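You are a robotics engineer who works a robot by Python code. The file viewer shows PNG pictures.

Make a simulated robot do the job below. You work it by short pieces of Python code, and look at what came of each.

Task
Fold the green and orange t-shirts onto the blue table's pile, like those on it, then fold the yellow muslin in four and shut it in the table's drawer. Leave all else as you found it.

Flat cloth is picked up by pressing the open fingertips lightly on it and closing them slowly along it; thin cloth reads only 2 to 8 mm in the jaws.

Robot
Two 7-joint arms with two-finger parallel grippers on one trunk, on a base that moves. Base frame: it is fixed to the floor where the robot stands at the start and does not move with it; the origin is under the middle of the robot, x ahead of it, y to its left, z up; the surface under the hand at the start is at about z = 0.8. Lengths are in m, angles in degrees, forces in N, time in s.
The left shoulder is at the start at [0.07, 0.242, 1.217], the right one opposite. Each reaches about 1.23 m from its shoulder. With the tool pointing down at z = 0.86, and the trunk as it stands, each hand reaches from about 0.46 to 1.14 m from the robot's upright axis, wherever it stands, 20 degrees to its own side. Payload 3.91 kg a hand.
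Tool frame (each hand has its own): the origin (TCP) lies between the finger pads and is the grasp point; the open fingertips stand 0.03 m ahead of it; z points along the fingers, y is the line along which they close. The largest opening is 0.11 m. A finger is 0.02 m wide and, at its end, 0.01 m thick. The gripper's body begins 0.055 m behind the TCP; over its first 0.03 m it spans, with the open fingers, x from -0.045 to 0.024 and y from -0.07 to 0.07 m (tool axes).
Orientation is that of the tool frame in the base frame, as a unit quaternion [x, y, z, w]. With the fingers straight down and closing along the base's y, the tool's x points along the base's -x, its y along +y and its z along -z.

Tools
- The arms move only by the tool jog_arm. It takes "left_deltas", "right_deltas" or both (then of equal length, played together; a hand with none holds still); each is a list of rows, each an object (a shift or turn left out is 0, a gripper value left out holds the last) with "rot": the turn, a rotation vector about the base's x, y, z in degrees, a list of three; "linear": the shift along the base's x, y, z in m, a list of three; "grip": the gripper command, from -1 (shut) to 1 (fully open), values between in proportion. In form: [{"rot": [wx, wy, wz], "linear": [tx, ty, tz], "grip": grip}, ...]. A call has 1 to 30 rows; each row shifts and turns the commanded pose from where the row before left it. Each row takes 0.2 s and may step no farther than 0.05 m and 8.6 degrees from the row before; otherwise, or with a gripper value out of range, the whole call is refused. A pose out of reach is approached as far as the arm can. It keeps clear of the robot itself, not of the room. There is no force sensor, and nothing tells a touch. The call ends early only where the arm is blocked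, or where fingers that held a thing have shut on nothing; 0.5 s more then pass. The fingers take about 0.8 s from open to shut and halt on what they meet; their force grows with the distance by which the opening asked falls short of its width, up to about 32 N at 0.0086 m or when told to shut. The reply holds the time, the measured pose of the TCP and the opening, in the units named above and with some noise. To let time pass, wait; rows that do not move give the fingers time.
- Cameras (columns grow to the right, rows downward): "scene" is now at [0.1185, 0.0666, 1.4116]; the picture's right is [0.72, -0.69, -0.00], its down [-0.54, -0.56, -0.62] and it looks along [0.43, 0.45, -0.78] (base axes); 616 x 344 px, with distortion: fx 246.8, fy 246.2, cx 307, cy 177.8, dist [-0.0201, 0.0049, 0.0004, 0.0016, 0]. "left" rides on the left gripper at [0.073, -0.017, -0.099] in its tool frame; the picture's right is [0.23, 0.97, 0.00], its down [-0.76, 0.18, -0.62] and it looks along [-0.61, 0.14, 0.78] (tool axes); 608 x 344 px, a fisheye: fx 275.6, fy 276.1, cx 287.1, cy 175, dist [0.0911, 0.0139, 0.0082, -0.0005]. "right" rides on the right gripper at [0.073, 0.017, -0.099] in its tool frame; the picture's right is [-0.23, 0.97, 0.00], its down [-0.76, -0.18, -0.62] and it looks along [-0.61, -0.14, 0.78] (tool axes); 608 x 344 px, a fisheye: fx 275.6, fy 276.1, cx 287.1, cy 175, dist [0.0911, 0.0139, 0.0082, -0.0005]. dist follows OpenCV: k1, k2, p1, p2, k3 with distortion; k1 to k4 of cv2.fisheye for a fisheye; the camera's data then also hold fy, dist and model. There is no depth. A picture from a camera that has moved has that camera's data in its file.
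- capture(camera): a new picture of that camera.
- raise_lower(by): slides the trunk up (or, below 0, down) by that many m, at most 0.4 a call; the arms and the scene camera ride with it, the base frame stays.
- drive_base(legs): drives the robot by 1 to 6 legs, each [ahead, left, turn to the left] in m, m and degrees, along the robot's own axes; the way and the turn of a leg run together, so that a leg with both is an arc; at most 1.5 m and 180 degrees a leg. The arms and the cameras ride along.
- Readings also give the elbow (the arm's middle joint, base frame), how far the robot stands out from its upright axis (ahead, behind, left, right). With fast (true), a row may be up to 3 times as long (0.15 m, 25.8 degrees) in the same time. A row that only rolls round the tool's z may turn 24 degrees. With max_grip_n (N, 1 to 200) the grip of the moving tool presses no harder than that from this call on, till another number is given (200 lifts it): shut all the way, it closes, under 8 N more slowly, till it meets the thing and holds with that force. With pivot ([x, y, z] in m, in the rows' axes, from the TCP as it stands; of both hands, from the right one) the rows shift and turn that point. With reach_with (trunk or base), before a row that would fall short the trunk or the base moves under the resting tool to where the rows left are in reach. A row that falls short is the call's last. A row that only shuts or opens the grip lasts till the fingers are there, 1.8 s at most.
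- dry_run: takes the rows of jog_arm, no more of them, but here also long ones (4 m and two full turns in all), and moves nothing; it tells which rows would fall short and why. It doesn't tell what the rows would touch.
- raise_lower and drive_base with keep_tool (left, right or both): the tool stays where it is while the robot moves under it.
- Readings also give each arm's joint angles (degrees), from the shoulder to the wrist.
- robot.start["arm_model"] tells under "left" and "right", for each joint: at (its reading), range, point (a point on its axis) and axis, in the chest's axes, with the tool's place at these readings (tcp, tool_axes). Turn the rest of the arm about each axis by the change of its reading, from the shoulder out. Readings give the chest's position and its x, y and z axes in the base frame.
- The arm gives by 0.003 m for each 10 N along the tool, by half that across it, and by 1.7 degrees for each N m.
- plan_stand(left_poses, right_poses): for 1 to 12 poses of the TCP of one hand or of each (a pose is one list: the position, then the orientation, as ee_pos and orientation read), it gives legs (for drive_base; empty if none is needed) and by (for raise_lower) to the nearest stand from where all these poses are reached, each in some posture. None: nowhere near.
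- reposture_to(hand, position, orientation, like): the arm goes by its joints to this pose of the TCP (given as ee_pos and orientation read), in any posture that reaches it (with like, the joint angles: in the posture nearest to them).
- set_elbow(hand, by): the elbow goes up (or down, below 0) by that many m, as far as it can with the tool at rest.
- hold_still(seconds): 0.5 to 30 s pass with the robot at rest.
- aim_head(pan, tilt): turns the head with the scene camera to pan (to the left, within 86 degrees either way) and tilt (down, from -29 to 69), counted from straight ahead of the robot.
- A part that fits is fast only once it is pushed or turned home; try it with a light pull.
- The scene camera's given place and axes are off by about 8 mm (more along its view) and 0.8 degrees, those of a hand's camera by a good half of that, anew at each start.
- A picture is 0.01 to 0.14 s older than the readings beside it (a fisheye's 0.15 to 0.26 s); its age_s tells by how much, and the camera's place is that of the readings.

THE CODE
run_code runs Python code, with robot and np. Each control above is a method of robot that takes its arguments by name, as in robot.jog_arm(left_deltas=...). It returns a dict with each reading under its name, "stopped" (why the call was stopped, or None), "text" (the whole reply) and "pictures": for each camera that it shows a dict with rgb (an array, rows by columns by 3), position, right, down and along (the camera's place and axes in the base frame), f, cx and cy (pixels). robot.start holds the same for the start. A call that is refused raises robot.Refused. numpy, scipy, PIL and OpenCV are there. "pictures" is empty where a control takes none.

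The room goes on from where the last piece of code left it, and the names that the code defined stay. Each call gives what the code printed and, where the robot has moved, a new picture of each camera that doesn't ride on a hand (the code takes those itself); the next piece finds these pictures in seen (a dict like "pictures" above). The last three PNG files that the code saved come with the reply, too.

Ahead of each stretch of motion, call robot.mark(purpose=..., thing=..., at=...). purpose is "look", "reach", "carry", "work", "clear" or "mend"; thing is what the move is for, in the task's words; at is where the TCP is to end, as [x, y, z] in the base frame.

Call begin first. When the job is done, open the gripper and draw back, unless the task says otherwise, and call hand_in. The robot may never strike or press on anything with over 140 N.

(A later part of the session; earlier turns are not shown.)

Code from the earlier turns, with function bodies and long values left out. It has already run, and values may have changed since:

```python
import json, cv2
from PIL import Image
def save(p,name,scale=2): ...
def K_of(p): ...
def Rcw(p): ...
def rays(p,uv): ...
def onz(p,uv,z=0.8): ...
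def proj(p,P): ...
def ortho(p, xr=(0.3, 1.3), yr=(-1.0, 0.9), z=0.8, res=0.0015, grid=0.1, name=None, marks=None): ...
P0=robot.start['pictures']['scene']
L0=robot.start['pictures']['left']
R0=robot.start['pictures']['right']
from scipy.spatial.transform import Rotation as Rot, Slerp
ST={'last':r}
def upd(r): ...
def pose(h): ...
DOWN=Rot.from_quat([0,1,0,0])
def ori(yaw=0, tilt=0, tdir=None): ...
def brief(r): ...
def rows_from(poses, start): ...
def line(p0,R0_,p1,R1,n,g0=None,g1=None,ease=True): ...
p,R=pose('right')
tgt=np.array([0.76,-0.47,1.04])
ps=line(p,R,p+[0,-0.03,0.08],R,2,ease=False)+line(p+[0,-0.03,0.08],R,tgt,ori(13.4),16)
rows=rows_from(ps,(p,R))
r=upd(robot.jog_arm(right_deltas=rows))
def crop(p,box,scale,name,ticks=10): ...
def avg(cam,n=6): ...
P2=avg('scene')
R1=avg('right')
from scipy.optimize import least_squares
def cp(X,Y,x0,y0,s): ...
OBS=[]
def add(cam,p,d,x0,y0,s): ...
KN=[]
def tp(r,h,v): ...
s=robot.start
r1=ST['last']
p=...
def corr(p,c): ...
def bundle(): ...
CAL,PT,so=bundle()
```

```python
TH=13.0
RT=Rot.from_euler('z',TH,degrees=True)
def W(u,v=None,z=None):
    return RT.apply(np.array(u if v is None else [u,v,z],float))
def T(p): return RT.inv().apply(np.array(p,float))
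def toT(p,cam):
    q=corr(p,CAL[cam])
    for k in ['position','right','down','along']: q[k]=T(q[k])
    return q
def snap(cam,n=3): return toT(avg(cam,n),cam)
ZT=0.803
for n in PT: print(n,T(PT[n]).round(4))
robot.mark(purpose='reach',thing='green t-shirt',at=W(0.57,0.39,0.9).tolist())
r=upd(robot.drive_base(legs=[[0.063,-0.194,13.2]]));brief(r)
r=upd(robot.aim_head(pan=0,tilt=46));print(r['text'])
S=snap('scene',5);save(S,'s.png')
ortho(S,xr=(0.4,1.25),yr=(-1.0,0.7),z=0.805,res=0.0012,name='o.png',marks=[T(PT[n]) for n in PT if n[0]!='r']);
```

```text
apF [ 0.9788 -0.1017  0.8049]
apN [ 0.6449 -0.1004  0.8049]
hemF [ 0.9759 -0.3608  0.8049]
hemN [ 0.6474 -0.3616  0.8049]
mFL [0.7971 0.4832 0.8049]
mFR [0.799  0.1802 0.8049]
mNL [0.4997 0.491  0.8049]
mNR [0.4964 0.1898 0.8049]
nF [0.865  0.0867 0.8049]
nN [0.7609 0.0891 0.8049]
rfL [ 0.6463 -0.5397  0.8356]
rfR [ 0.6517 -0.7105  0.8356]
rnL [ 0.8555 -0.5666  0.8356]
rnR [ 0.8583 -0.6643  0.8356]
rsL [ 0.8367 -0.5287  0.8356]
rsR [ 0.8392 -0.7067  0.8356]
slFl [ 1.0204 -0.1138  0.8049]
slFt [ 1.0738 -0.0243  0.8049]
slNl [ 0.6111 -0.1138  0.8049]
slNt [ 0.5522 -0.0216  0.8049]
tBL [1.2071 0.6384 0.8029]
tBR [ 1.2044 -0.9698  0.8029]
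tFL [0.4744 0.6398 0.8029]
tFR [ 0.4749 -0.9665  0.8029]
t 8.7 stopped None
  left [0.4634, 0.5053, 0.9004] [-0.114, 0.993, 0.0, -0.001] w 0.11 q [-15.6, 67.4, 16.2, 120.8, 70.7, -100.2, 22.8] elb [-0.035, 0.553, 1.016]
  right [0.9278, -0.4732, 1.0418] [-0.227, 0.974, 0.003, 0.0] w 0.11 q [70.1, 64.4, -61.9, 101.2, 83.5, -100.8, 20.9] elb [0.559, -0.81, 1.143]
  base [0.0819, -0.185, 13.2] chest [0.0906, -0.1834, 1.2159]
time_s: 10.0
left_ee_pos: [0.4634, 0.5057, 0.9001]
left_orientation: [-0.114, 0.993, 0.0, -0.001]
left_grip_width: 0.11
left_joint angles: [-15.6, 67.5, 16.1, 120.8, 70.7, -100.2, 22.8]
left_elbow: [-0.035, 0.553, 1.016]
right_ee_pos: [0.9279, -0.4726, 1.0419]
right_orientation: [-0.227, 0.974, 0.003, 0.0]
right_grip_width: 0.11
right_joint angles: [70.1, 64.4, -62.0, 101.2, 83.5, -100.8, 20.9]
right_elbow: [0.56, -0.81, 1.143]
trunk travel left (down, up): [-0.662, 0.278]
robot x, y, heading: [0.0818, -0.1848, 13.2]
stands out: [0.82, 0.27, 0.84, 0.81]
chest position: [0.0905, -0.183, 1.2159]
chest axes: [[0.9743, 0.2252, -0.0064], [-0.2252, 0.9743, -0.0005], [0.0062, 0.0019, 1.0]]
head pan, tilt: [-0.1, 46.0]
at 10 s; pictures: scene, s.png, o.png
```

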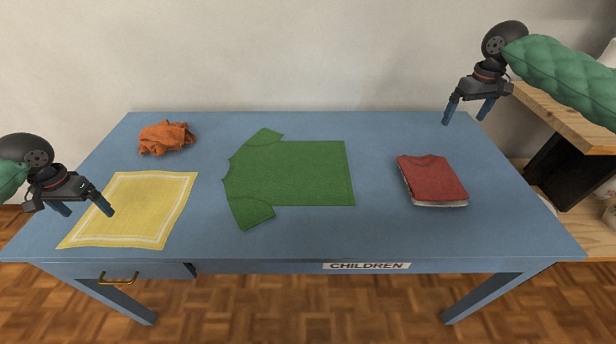

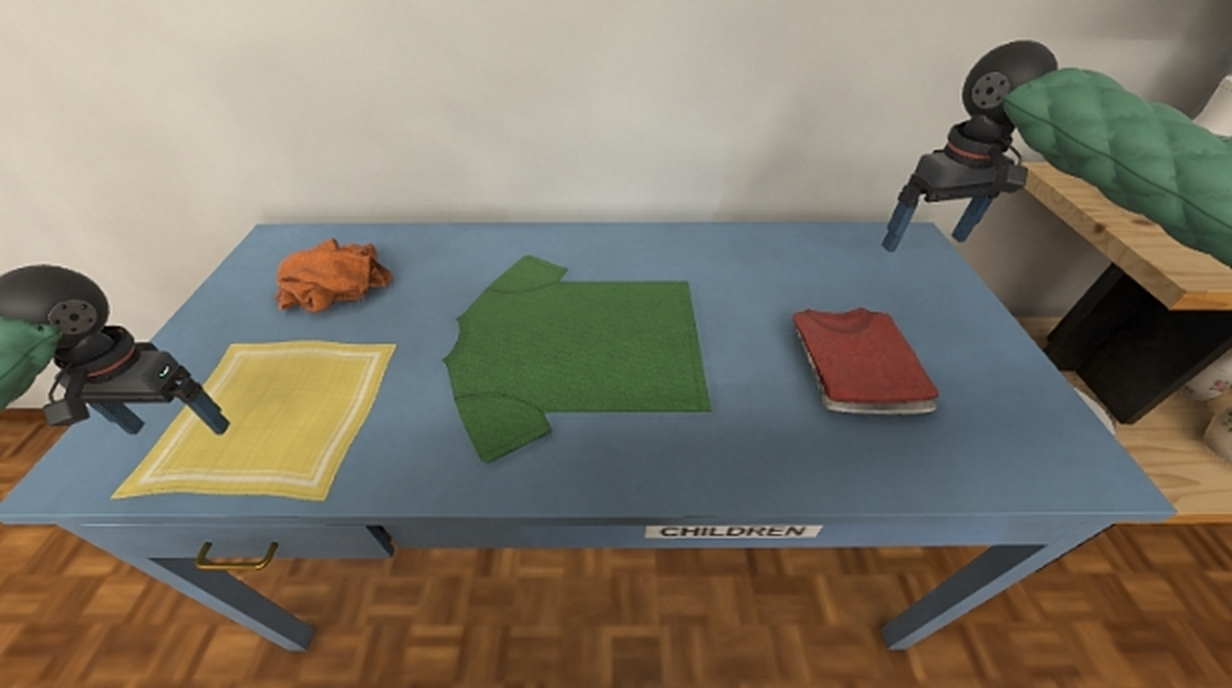

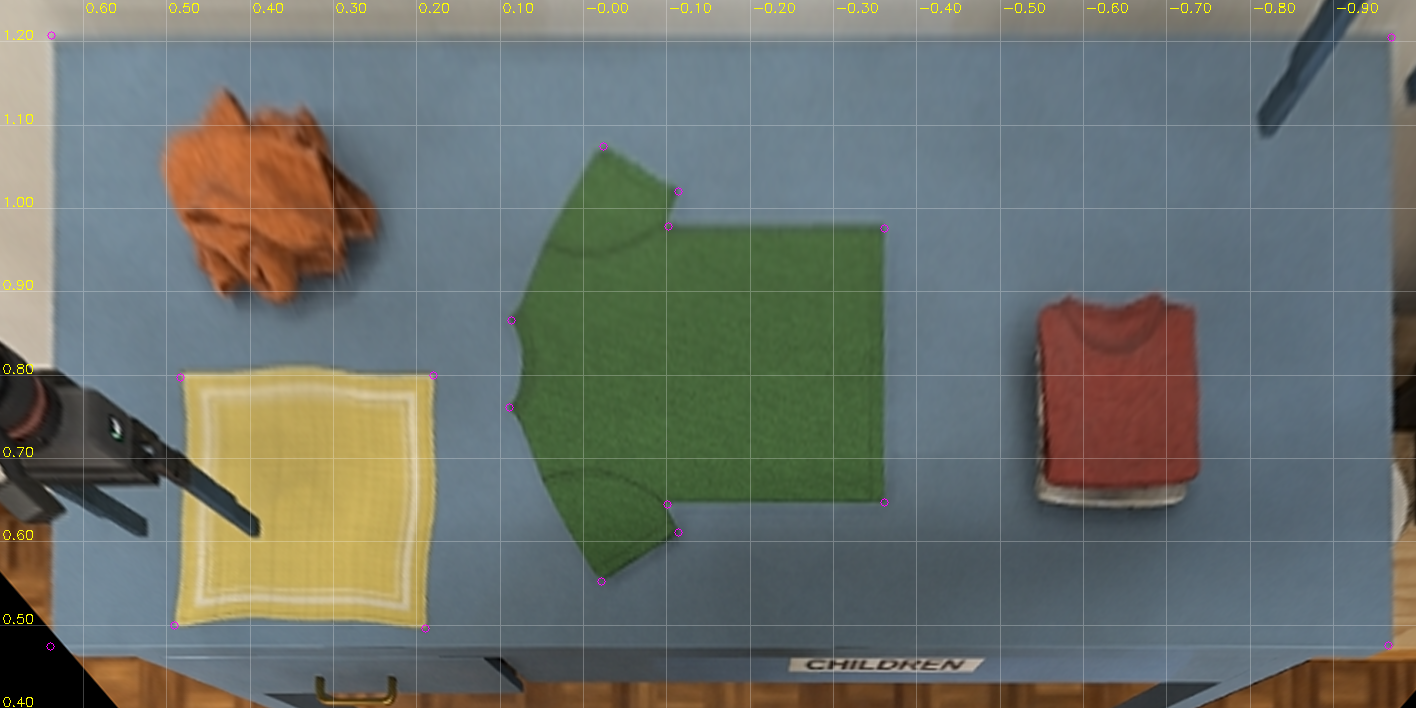

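```python
from scipy.interpolate import PchipInterpolator
def G(w): return float(np.clip(w/0.055-1,-1,1))
def tpose(h):
    p,R=pose(h); R=RT.inv()*R
    return T(p)+R.apply([0,0,.03]),R     # fingertip centre, table frame
def tshow(r=None):
    r=r or ST['last']
    print('t',r.get('time_s'),'stopped',r.get('stopped'))
    for h in ['left','right']:
        f,R=tpose(h); e=(R*DOWN.inv())
        print(' ',h,'tip',f.round(4),'ztool',R.apply([0,0,1]).round(2),'ytool',R.apply([0,1,0]).round(2),'w',r[h+'_grip_width'],'q',r[h+'_joint angles'],'elb',T(r[h+'_elbow']).round(2))
def tcpW(f,R): return W(np.array(f)-R.apply([0,0,.03])),RT*R
def curve(start,wps,n=None,speed=0.04,rspeed=7.0,ease=0.5):
    # smooth curve through waypoints [(tip,R,w or None)], from start (tip,R,w); gives n poses
    pts=[start]+list(wps)
    P=np.array([p[0] for p in pts],float)
    d=[max(np.linalg.norm(P[i+1]-P[i])/speed,np.degrees((pts[i+1][1]*pts[i][1].inv()).magnitude())/rspeed,0.3) for i in range(len(pts)-1)]
    t=np.r_[0,np.cumsum(d)]
    if n is None: return int(np.ceil(t[-1]*(1+0.3*ease)))
    ws=[];w=start[2]
    for p in pts:
        w=w if p[2] is None else p[2]; ws.append(w)
    s=np.arange(1,n+1)/n; s=(1-ease*.5)*s+ease*.5*(.5-.5*np.cos(np.pi*s)); s=np.clip(s*t[-1],0,t[-1])
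    f=PchipInterpolator(t,P)(s); Rs=Slerp(t,Rot.concatenate([p[1] for p in pts]))(s)
    wv=np.interp(s,t,ws)
    return [(f[i],Rs[i],wv[i] if any(p[2] is not None for p in wps) else None) for i in range(n)]
WID={'left':0.11,'right':0.11}
CMD={}
def cur(h): 
    f,R=tpose(h); return (f,R,WID[h])
def mkrows(h,poses):
    return rows_from([(*tcpW(f,R),None if w is None else G(w)) for f,R,w in poses],pose(h))
def play(L=None,R=None,dry=False,show=True,**kw):
    n=max(len(L or []),len(R or []))
    d={}
    for h,ps in [('left',L),('right',R)]:
        if ps:
            ps=list(ps)+[(ps[-1][0],ps[-1][1],None)]*(n-len(ps)); d[h]=(ps,mkrows(h,ps))
    for h in d:
        for row in d[h][1]:
            lim=3 if kw.get('fast') else 1
            assert np.linalg.norm(row['linear'])<=0.05*lim and np.linalg.norm(row['rot'])<=8.6*lim,(h,row)
    if dry:
        assert n<=30,n
        t=robot.dry_run(**{h+'_deltas':d[h][1] for h in d})['text'];print('dry',n,t);return t
    for i in range(0,n,30):
        r=upd(robot.jog_arm(**{h+'_deltas':d[h][1][i:i+30] for h in d},**kw))
        if r['stopped']: print('STOPPED',r['stopped']);break
    for h in d:
        CMD[h]=d[h][0][-1]
        for f,R_,w in d[h][0]:
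            if w is not None: WID[h]=w
    if show: tshow()
    return r
def plan(L=None,R=None,n=None,sl=None,sr=None,**kw):
    sl=sl or cur('left');sr=sr or cur('right')
    n=n or max([curve(s,w,**kw) for s,w in [(sl,L),(sr,R)] if w])
    return (curve(sl,L,n,**kw) if L else None),(curve(sr,R,n,**kw) if R else None)
def mark(purpose,thing,f): robot.mark(purpose=purpose,thing=thing,at=[round(float(x),3) for x in W(np.array(f)+[0,0,.03])])
def A(*x): return np.array(x,float)
tshow()
gL=A(0.578,-0.032,ZT);gR=A(0.660,-0.337,ZT)
L,R=plan([(gL+[0,0.06,0.06],ori(0),0.04),(gL+[0,0,0.02],ori(0),None)],[(gR+[0,-0.06,0.08],ori(0),0.04),(gR+[0,0,0.02],ori(0),None)])
t=play(L,R,dry=True)
if 'every row' in t:
    mark('reach','green t-shirt',gL);play(L,R)
    Lp=snap('left');Rp=snap('right');save(Lp,'l.png',1.5);save(Rp,'r.png',1.5)
```

```text
t 10.0 stopped None
  left tip [0.5652 0.3885 0.8701] ztool [-0.  0. -1.] ytool [-0.  1.  0.] w 0.11 q [-15.6, 67.5, 16.1, 120.8, 70.7, -100.2, 22.8] elb [0.09 0.55 1.02]
  right tip [ 0.7978 -0.669   1.0119] ztool [-0.    0.01 -1.  ] ytool [-0.23  0.97  0.01] w 0.11 q [70.1, 64.4, -62.0, 101.2, 83.5, -100.8, 20.9] elb [ 0.36 -0.92  1.14]
dry 13 every row is in reach
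t 13.6 stopped None
  left tip [ 0.5772 -0.0319  0.8237] ztool [-0.  0. -1.] ytool [0. 1. 0.] w 0.0398 q [43.4, 48.0, -59.9, 131.6, 62.4, -103.3, 72.0] elb [0.39 0.42 0.95]
  right tip [ 0.6602 -0.3374  0.8224] ztool [ 0.  0. -1.] ytool [0. 1. 0.] w 0.04 q [57.8, 44.9, -72.4, 121.0, 67.2, -95.9, 71.4] elb [ 0.46 -0.8   1.01]
at 14 s; pictures: scene, l.png, r.png
```

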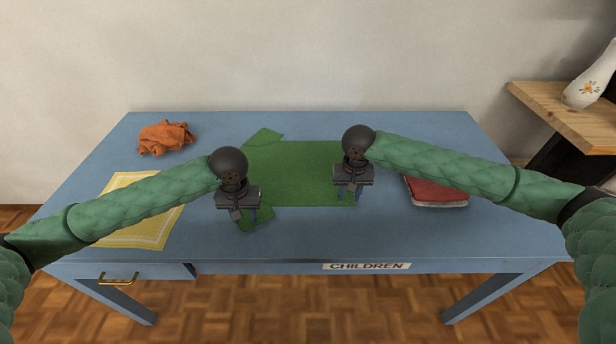

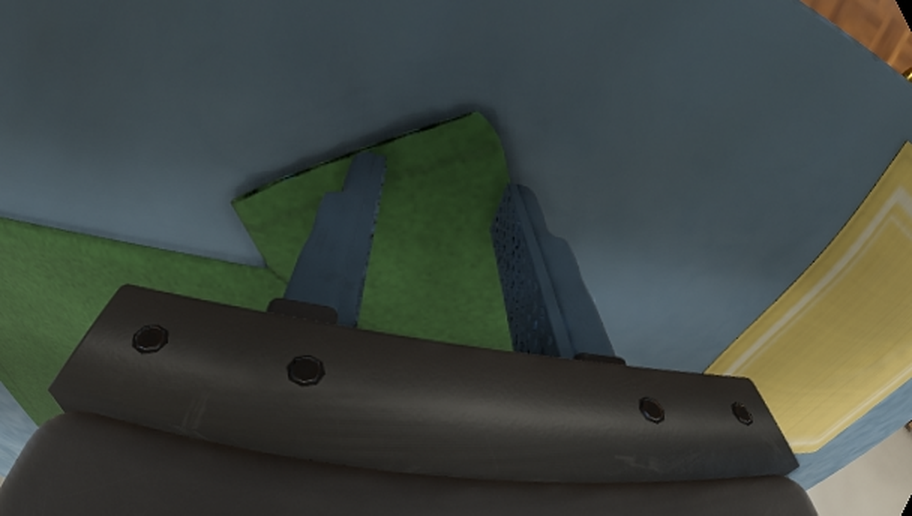

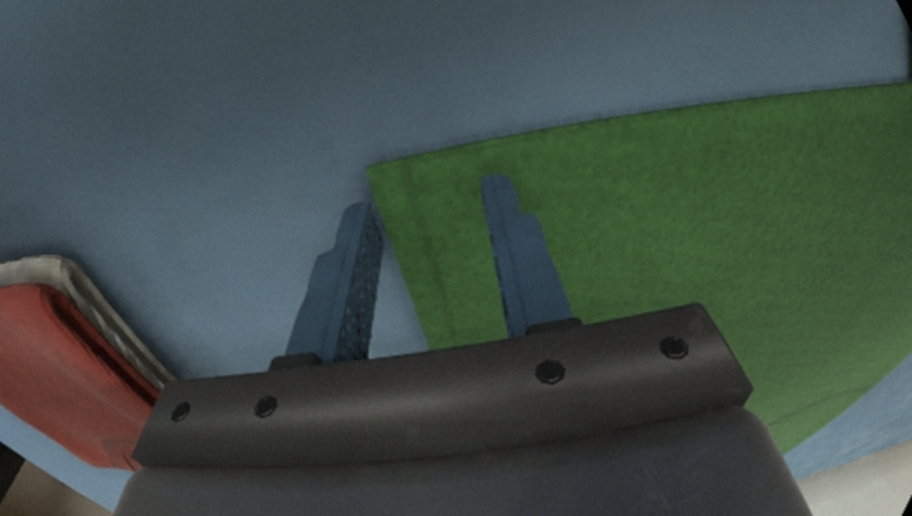

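```python
def foot(f,R,w):
    out=[]
    for s in (1,-1):
        out.append(np.array([np.array(f)+R.apply([x,s*y,0]) for x,y in [(.01,w/2),(-.01,w/2),(-.01,w/2+.01),(.01,w/2+.01)]]))
    return out
def loc(p,c,z=None,half=0.1,res=0.0004,feet=(),grid=0.02):
    z=ZT+0.003 if z is None else z
    xr=(c[0]-half,c[0]+half);yr=(c[1]-half,c[1]+half)
    im=ortho(p,xr,yr,z=z,res=res,grid=grid)
    for ft in feet:
        for q in ft:
            cv2.polylines(im,[np.int32(np.c_[(yr[1]-q[:,1])/res,(xr[1]-q[:,0])/res])],True,(255,0,255),1)
    return im
def side(ims,name):
    H=max(i.shape[0] for i in ims)
    Image.fromarray(np.hstack([np.pad(i,((0,H-i.shape[0]),(0,6),(0,0))) for i in ims])).save(name)
side([loc(Lp,gL,feet=[foot(gL,ori(0),.04)],res=.0003),loc(Rp,gR,feet=[foot(gR,ori(0),.04)],res=.0003)],'a.png')
crop(Lp,(140,50,360,200),5,'b.png')
crop(Rp,(0,150,150,330),5,'c.png')
```

```text
at 14 s; pictures: a.png, b.png, c.png
```

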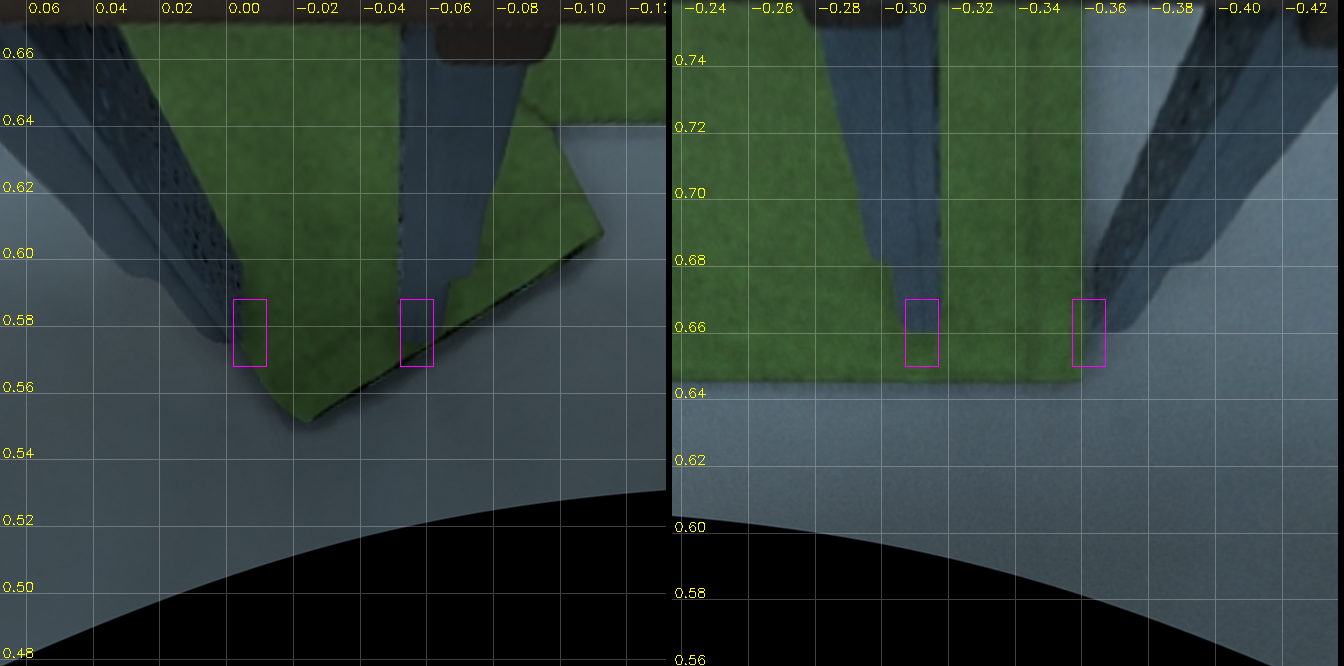

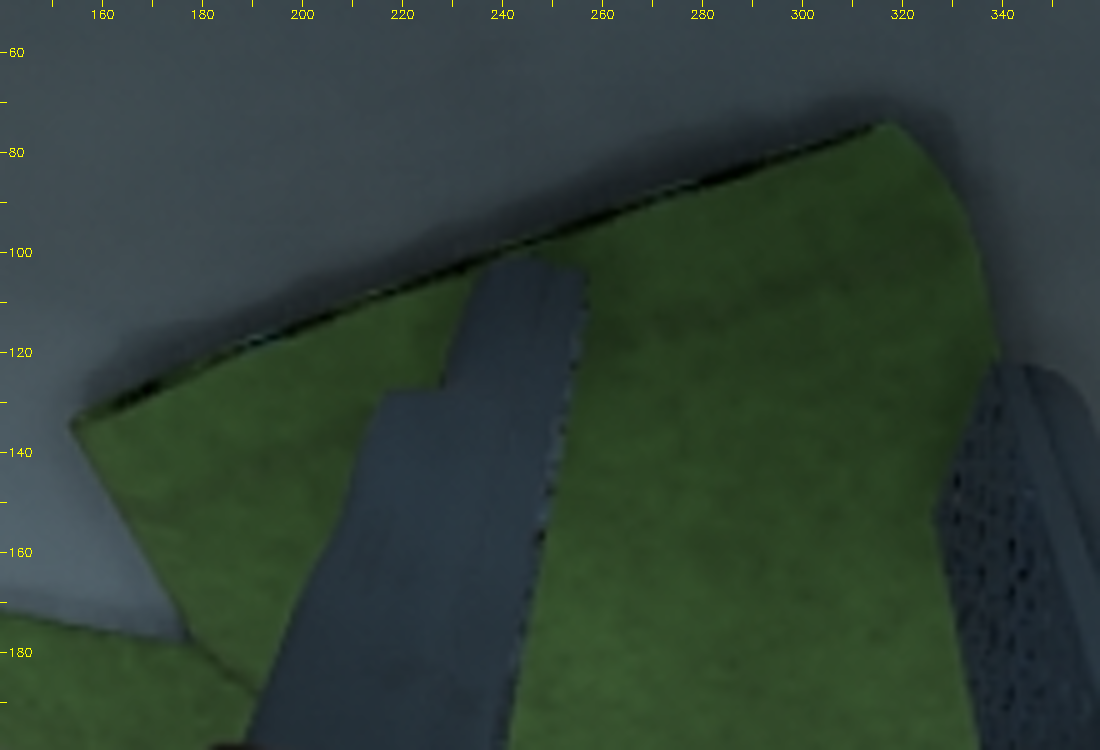

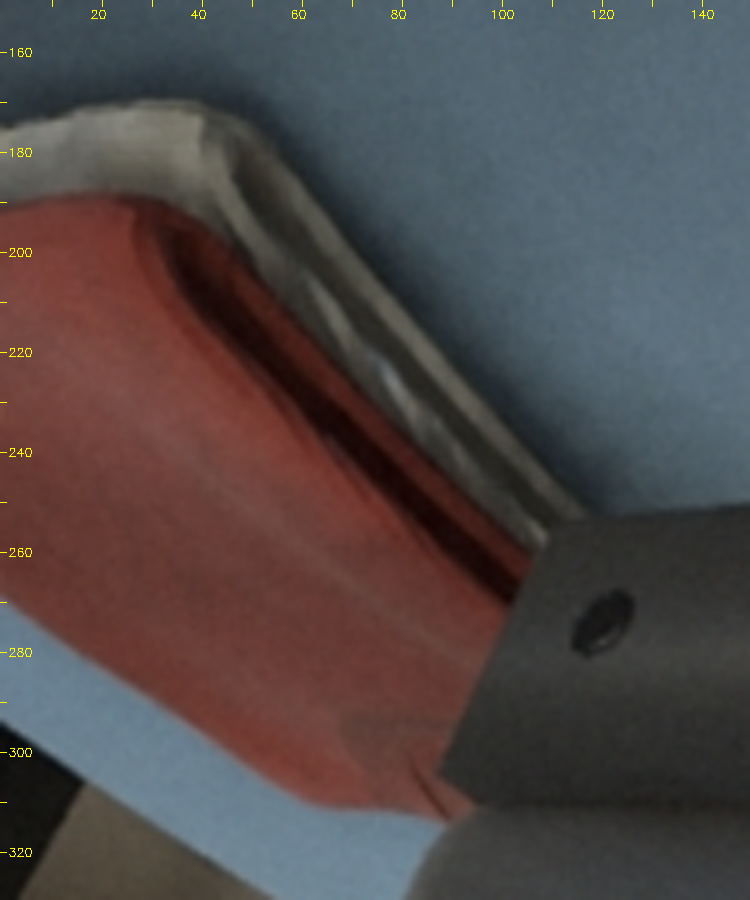

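```python
gL=A(0.577,-0.030,0.802);gR=A(0.658,-0.335,0.802)
L,R=plan([(gL,ori(0),None)],[(gR,ori(0),None)],n=4)
play(L,R)
Lp=snap('left');Rp=snap('right');side([Lp['rgb'],Rp['rgb']],'a.png')
```

```text
t 14.9 stopped None
  left tip [ 0.5764 -0.0302  0.8032] ztool [ 0.  0. -1.] ytool [0. 1. 0.] w 0.0398 q [42.0, 48.3, -60.8, 130.7, 60.4, -101.7, 71.1] elb [0.38 0.43 0.94]
  right tip [ 0.6582 -0.3353  0.8027] ztool [ 0. -0. -1.] ytool [ 0.  1. -0.] w 0.04 q [56.5, 44.6, -73.2, 120.4, 65.5, -94.8, 71.1] elb [ 0.46 -0.8   1.  ]
at 15 s; pictures: scene, a.png
```

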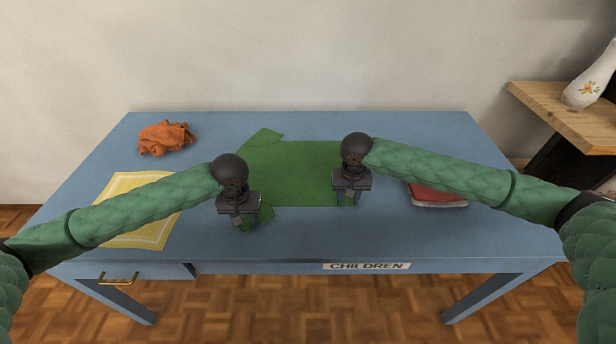

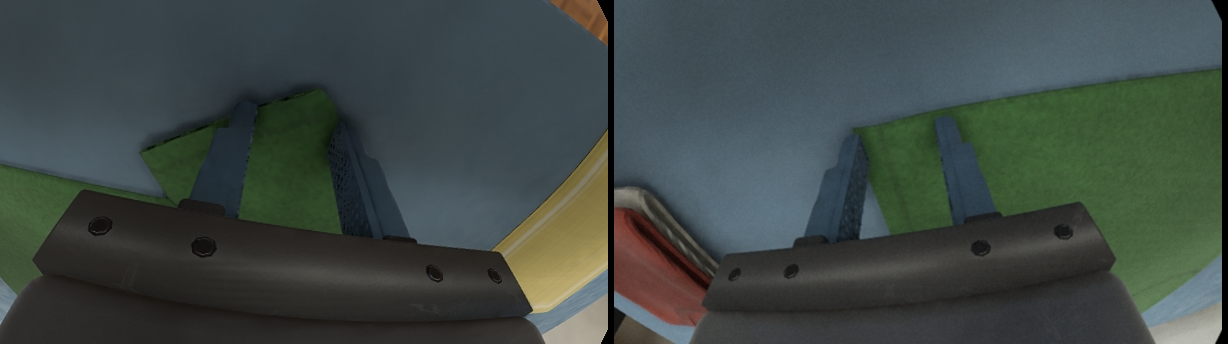

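```python
r=upd(robot.jog_arm(left_deltas=[{'linear':[0,0,-0.003]}],right_deltas=[{'linear':[0,0,-0.003]}]));tshow()
print(r['text'])
Lp2=snap('left');Rp2=snap('right');side([Lp2['rgb'],Rp2['rgb']],'a.png')
```

```text
t 15.2 stopped None
  left tip [ 0.5764 -0.0303  0.8025] ztool [-0. -0. -1.] ytool [ 0.  1. -0.] w 0.0398 q [41.9, 48.3, -60.8, 130.7, 60.3, -101.5, 71.0] elb [0.38 0.43 0.94]
  right tip [ 0.6583 -0.3353  0.8022] ztool [ 0. -0. -1.] ytool [ 0.  1. -0.] w 0.04 q [56.4, 44.6, -73.2, 120.3, 65.4, -94.8, 71.1] elb [ 0.46 -0.8   1.  ]
time_s: 15.2
left_ee_pos: [0.5684, 0.1002, 0.8325]
left_orientation: [-0.112, 0.994, -0.001, 0.0]
left_grip_width: 0.0398
left_joint angles: [41.9, 48.3, -60.8, 130.7, 60.3, -101.5, 71.0]
left_elbow: [0.274, 0.5, 0.944]
right_ee_pos: [0.7167, -0.1786, 0.8322]
right_orientation: [-0.113, 0.994, -0.001, 0.002]
right_grip_width: 0.04
right_joint angles: [56.4, 44.6, -73.2, 120.3, 65.4, -94.8, 71.1]
right_elbow: [0.624, -0.673, 1.0001]
left joints allow a turn about the tool's z of: [250.0, -110.0]
right joints allow a turn about the tool's z of: [110.0, -250.0]
trunk travel left (down, up): [-0.662, 0.278]
robot x, y, heading: [0.0818, -0.1849, 13.2]
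stands out: [0.67, 0.27, 0.72, 0.68]
chest position: [0.0918, -0.1832, 1.2168]
chest axes: [[0.9743, 0.2251, -0.0074], [-0.2252, 0.9743, -0.0001], [0.0072, 0.0018, 1.0]]
head pan, tilt: [0.0, 46.0]
at 15 s; pictures: scene, a.png
```

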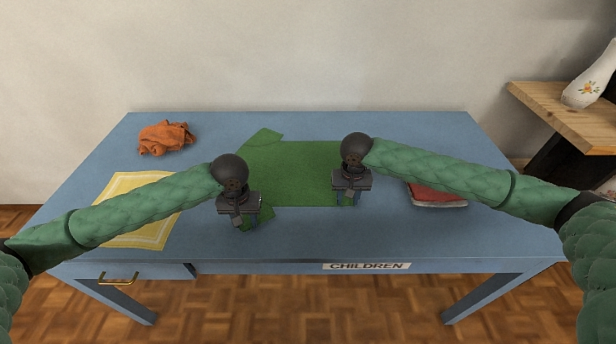

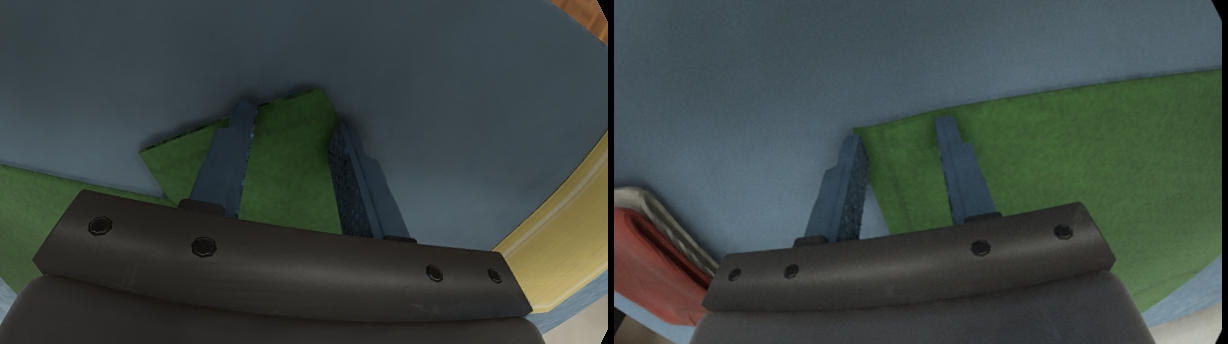

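```python
def raw(d,w=None):
    row={'linear':[float(x) for x in W(d)]}
    if w is not None: row['grip']=G(w)
    return row
def closerows(w0,shift=(0,0,0),n=7,hold=1,dz=0):
    rows=[raw(np.array(shift)/n+[0,0,dz if i==0 else 0],w0*(1-(i+1)/n)) for i in range(n)]
    return rows+[raw([0,0,0],0)]*hold
mark('work','green t-shirt',gL)
r=upd(robot.jog_arm(left_deltas=closerows(.04,dz=.001),right_deltas=closerows(.04,(0,.014,0),dz=.001)));tshow()
WID={'left':0,'right':0}
Lp=snap('left');Rp=snap('right')
r=upd(robot.jog_arm(left_deltas=[raw([0,0,.01]),raw([.006,0,.02])],right_deltas=[raw([0,0,.006]),raw([.003,0,.012])]));tshow()
Lp2=snap('left');Rp2=snap('right')
Image.fromarray(np.vstack([np.hstack([Lp['rgb'],Rp['rgb']]),np.hstack([Lp2['rgb'],Rp2['rgb']])])).save('a.png')
```

```text
t 17.1 stopped None
  left tip [ 0.5765 -0.0305  0.8026] ztool [-0. -0. -1.] ytool [ 0.  1. -0.] w 0.0036 q [42.0, 48.3, -60.7, 130.7, 60.4, -101.5, 71.0] elb [0.38 0.43 0.94]
  right tip [ 0.6587 -0.3218  0.8024] ztool [ 0. -0. -1.] ytool [-0.  1. -0.] w 0.0037 q [57.4, 43.2, -74.2, 119.9, 65.5, -95.0, 72.2] elb [ 0.47 -0.79  1.  ]
t 18.7 stopped None
  left tip [ 0.582  -0.0311  0.8309] ztool [-0. -0. -1.] ytool [ 0.  1. -0.] w 0.0034 q [43.9, 47.9, -59.1, 131.4, 63.2, -103.9, 71.8] elb [0.39 0.42 0.95]
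  right tip [ 0.6616 -0.3213  0.8181] ztool [ 0. -0. -1.] ytool [-0.  1. -0.] w 0.0036 q [58.3, 43.2, -73.4, 120.3, 66.8, -96.0, 72.4] elb [ 0.47 -0.79  1.  ]
at 19 s; pictures: scene, a.png
```

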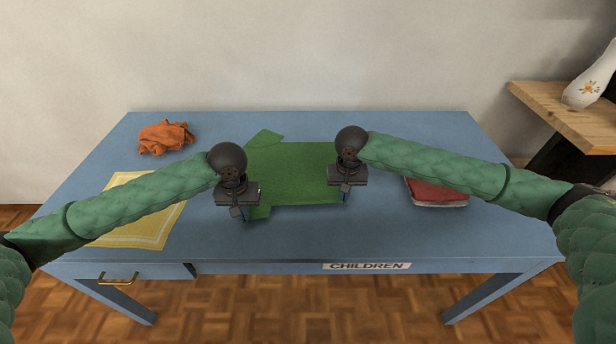

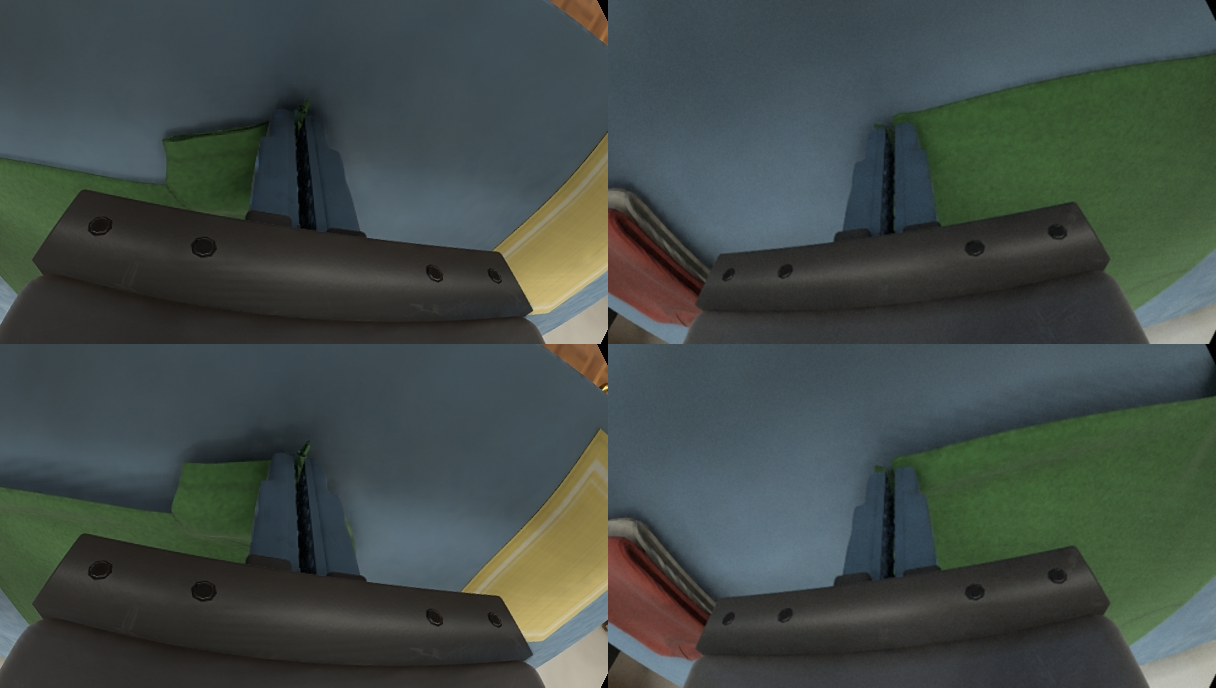

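```python
CP={}
def meas(h):
    r=ST['last']; return np.array(r[h+'_ee_pos'],float),Rot.from_quat(r[h+'_orientation'])
def sync(*hs):
    for h in hs or ('left','right'): CP[h]=meas(h)
sync()
def pose(h): return CP[h]
def tmeas(h):
    p,R=meas(h); R=RT.inv()*R
    return T(p)+R.apply([0,0,.03]),R
def tshow(r=None):
    r=r or ST['last']
    print('t',r.get('time_s'),'stopped',r.get('stopped'))
    for h in ['left','right']:
        f,R=tmeas(h); fc,Rc=tpose(h)
        print(' ',h,'tip',f.round(4),'off mm',((f-fc)*1000).round(1),'deg %.1f'%np.degrees((R*Rc.inv()).magnitude()),'z',R.apply([0,0,1]).round(2),'y',R.apply([0,1,0]).round(2),'w',r[h+'_grip_width'],'q',np.int32(np.round(r[h+'_joint angles'])).tolist(),'elb',T(r[h+'_elbow']).round(2))
def jog(L=None,R=None,**kw):
    d={h:rows for h,rows in [('left',L),('right',R)] if rows}
    r=upd(robot.jog_arm(**{h+'_deltas':d[h] for h in d},**kw))
    for h in d:
        p,Rr=CP[h]
        for row in d[h]:
            p=p+np.array(row.get('linear',[0,0,0]));Rr=Rot.from_rotvec(row.get('rot',[0,0,0]),degrees=True)*Rr
            if 'grip' in row: WID[h]=(row['grip']+1)*.055
        CP[h]=(p,Rr)
    if r['stopped']: print('STOPPED',r['stopped']);sync()
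    return r
def play(L=None,R=None,dry=False,show=True,**kw):
    n=max(len(L or []),len(R or []))
    d={}
    for h,ps in [('left',L),('right',R)]:
        if ps:
            ps=list(ps)+[(ps[-1][0],ps[-1][1],None)]*(n-len(ps)); d[h]=mkrows(h,ps)
    for h in d:
        for row in d[h]:
            lim=3 if kw.get('fast') else 1
            assert np.linalg.norm(row['linear'])<=0.05*lim and np.linalg.norm(row['rot'])<=8.6*lim,(h,row)
    if dry:
        assert n<=30,n
        t=robot.dry_run(**{h+'_deltas':d[h] for h in d})['text'];print('dry',n,t);return 'every row' in t
    for i in range(0,n,30):
        r=jog(d['left'][i:i+30] if 'left' in d else None,d['right'][i:i+30] if 'right' in d else None,**kw)
        if r['stopped']: break
    if show: tshow()
    return r
def top(name='o.png',xr=(0.45,1.21),yr=(-0.8,0.55),res=0.001,z=0.805,marks=None,n=4,grid=0.05):
    global S
    S=snap('scene',n);return ortho(S,xr=xr,yr=yr,z=z,res=res,name=name,marks=marks,grid=grid)
GM=[T(PT[n]) for n in PT if n[0] not in 'rt']
top(marks=GM)
def arc(f0,f1,h,R0_,R1,n,s0=0.0,s1=1.0,p=0.85):
    # fold arc from f0 to f1 with top height h; s0..s1 part of it
    out=[];sl=Slerp([0,1],Rot.concatenate([R0_,R1]))
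    for i in range(1,n+1):
        s=s0+(s1-s0)*i/n; k=.5-.5*np.cos(np.pi*s); k=0.6*k+0.4*s
        f=np.array(f0)+(np.array(f1)-np.array(f0))*k; f[2]+=h*np.sin(np.pi*s)
        out.append((f,sl((s-s0)/(1-s0)),None))
    return out
L=arc(A(0.577,-0.031,.803),A(0.863,-0.031,.815),0.125,ori(0),ori(0,40,180),14,s0=0.075)
R=arc(A(0.658,-0.321,.803),A(0.782,-0.321,.815),0.055,ori(0),ori(0,40,180),14,s0=0.09)
play(L,R,dry=True)
```

```text
dry 14 every row is in reach
at 19 s; pictures: scene, o.png
```

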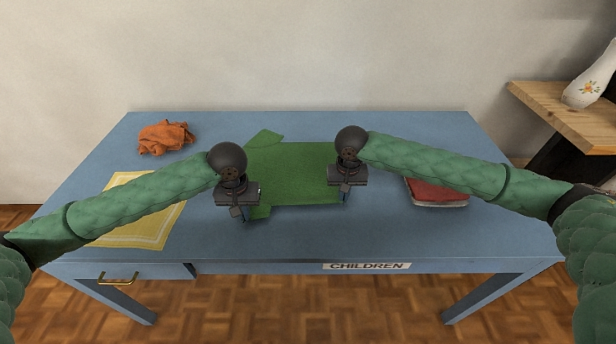

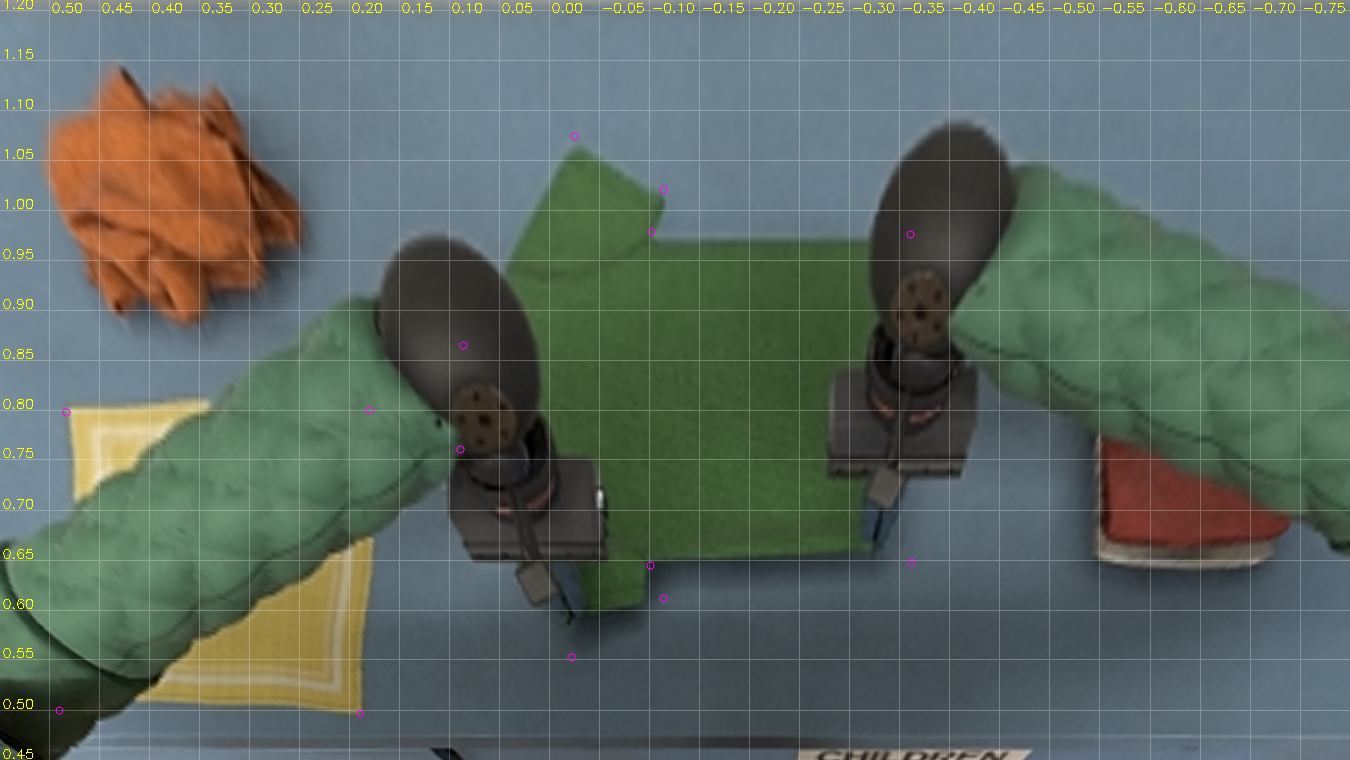

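```python
L=arc(A(0.577,-0.031,.803),A(0.857,-0.031,.816),0.12,ori(0),ori(0,40,180),14,s0=0.075)
R=arc(A(0.658,-0.321,.803),A(0.777,-0.323,.815),0.052,ori(0),ori(0,40,180),14,s0=0.09)
mark('work','green t-shirt',L[-1][0])
play(L,R)
top(marks=GM,xr=(0.5,1.15),yr=(-0.5,0.25),res=0.0008)
Lp=snap('left');Rp=snap('right');side([Lp['rgb'],Rp['rgb']],'a.png')
```

```text
t 22.0 stopped None
  left tip [ 0.8572 -0.0315  0.8161] off mm [ 0.2 -0.5  0.1] deg 0.5 z [-0.64 -0.01 -0.77] y [-0.01  1.   -0.  ] w 0.0036 q [79, 27, -96, 67, 111, -106, 42] elb [0.6  0.26 1.12]
  right tip [ 0.777  -0.323   0.8154] off mm [-0.  -0.   0.4] deg 0.3 z [-0.64  0.01 -0.76] y [0.   1.   0.01] w 0.0037 q [75, 31, -90, 82, 110, -104, 53] elb [ 0.58 -0.69  1.09]
at 22 s; pictures: scene, o.png, a.png
```

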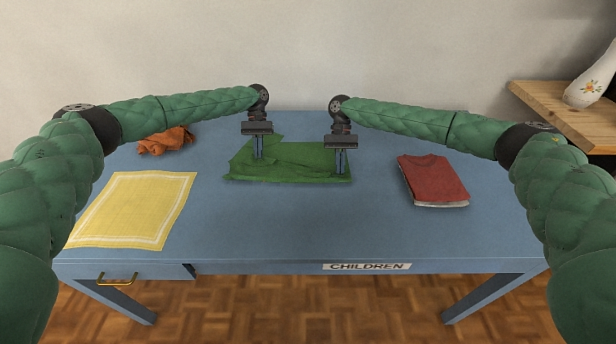

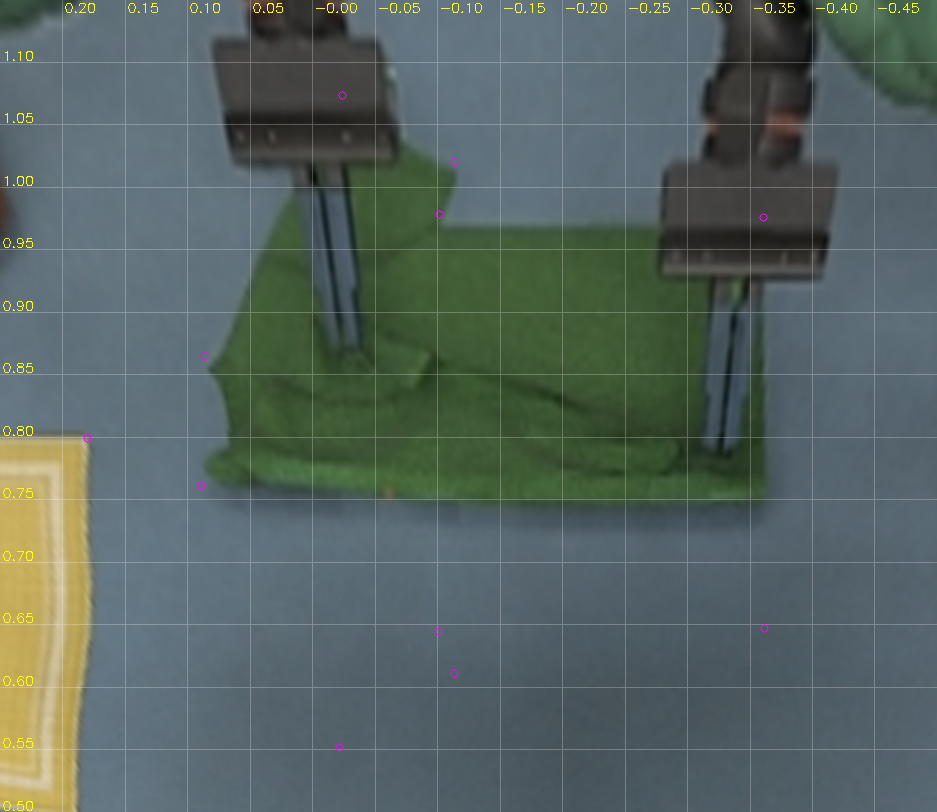

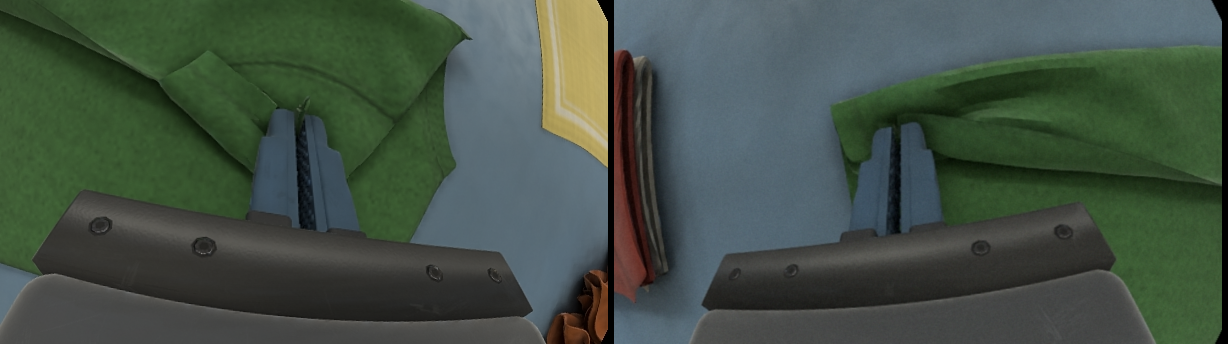

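```python
L=arc(A(0.857,-0.031,.816),A(0.571,-0.031,.805),0.125,ori(0,40,180),ori(0),13)
R=arc(A(0.777,-0.323,.815),A(0.653,-0.321,.805),0.06,ori(0,40,180),ori(0),13)
L+=[(A(0.571,-0.031,.803),ori(0),w) for w in (.012,.026,.04)]
R+=[(A(0.653,-0.321-d,.803),ori(0),w) for w,d in ((.012,.004),(.026,.009),(.04,.014))]
L+=[(A(0.571,-0.031,.803),ori(0),None)];R+=[R[-1]]
L2,R2=plan([(A(0.571,-0.031,.825),ori(-8),None),(A(0.568,-0.031,.835),ori(-90),0.034)],[(A(0.653,-0.335,.825),ori(8),None),(A(0.66,-0.343,.835),ori(90),0.034)],sl=(*L[-1][:2],.04),sr=(*R[-1][:2],.04),n=13,rspeed=8.5,ease=0)
print(len(L+L2))
if play(L+L2,R+R2,dry=True):
    mark('mend','green t-shirt',L2[-1][0]);play(L+L2,R+R2)
    top(marks=GM,xr=(0.5,1.15),yr=(-0.5,0.25),res=0.0008)
    Lp=snap('left');Rp=snap('right');side([Lp['rgb'],Rp['rgb']],'a.png')
    side([loc(Lp,L2[-1][0],feet=[foot(L2[-1][0],ori(-90),.034)],res=.0003),loc(Rp,R2[-1][0],feet=[foot(R2[-1][0],ori(90),.034)],res=.0003)],'b.png')
```

```text
30
dry 30 every row is in reach
t 29.0 stopped None
  left tip [ 0.5683 -0.0305  0.8343] off mm [ 0.3  0.5 -0.7] deg 0.6 z [-0.   -0.01 -1.  ] y [ 1.    0.01 -0.  ] w 0.0345 q [86, 52, -108, 133, 74, -76, -6] elb [0.47 0.45 1.18]
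  right tip [ 0.6602 -0.3439  0.8347] off mm [ 0.2 -0.9 -0.3] deg 0.4 z [-0.01 -0.   -1.  ] y [-1.    0.    0.01] w 0.0338 q [82, 47, -99, 122, 77, -80, -14] elb [ 0.5  -0.81  1.15]
at 29 s; pictures: scene, o.png, a.png, b.png
```

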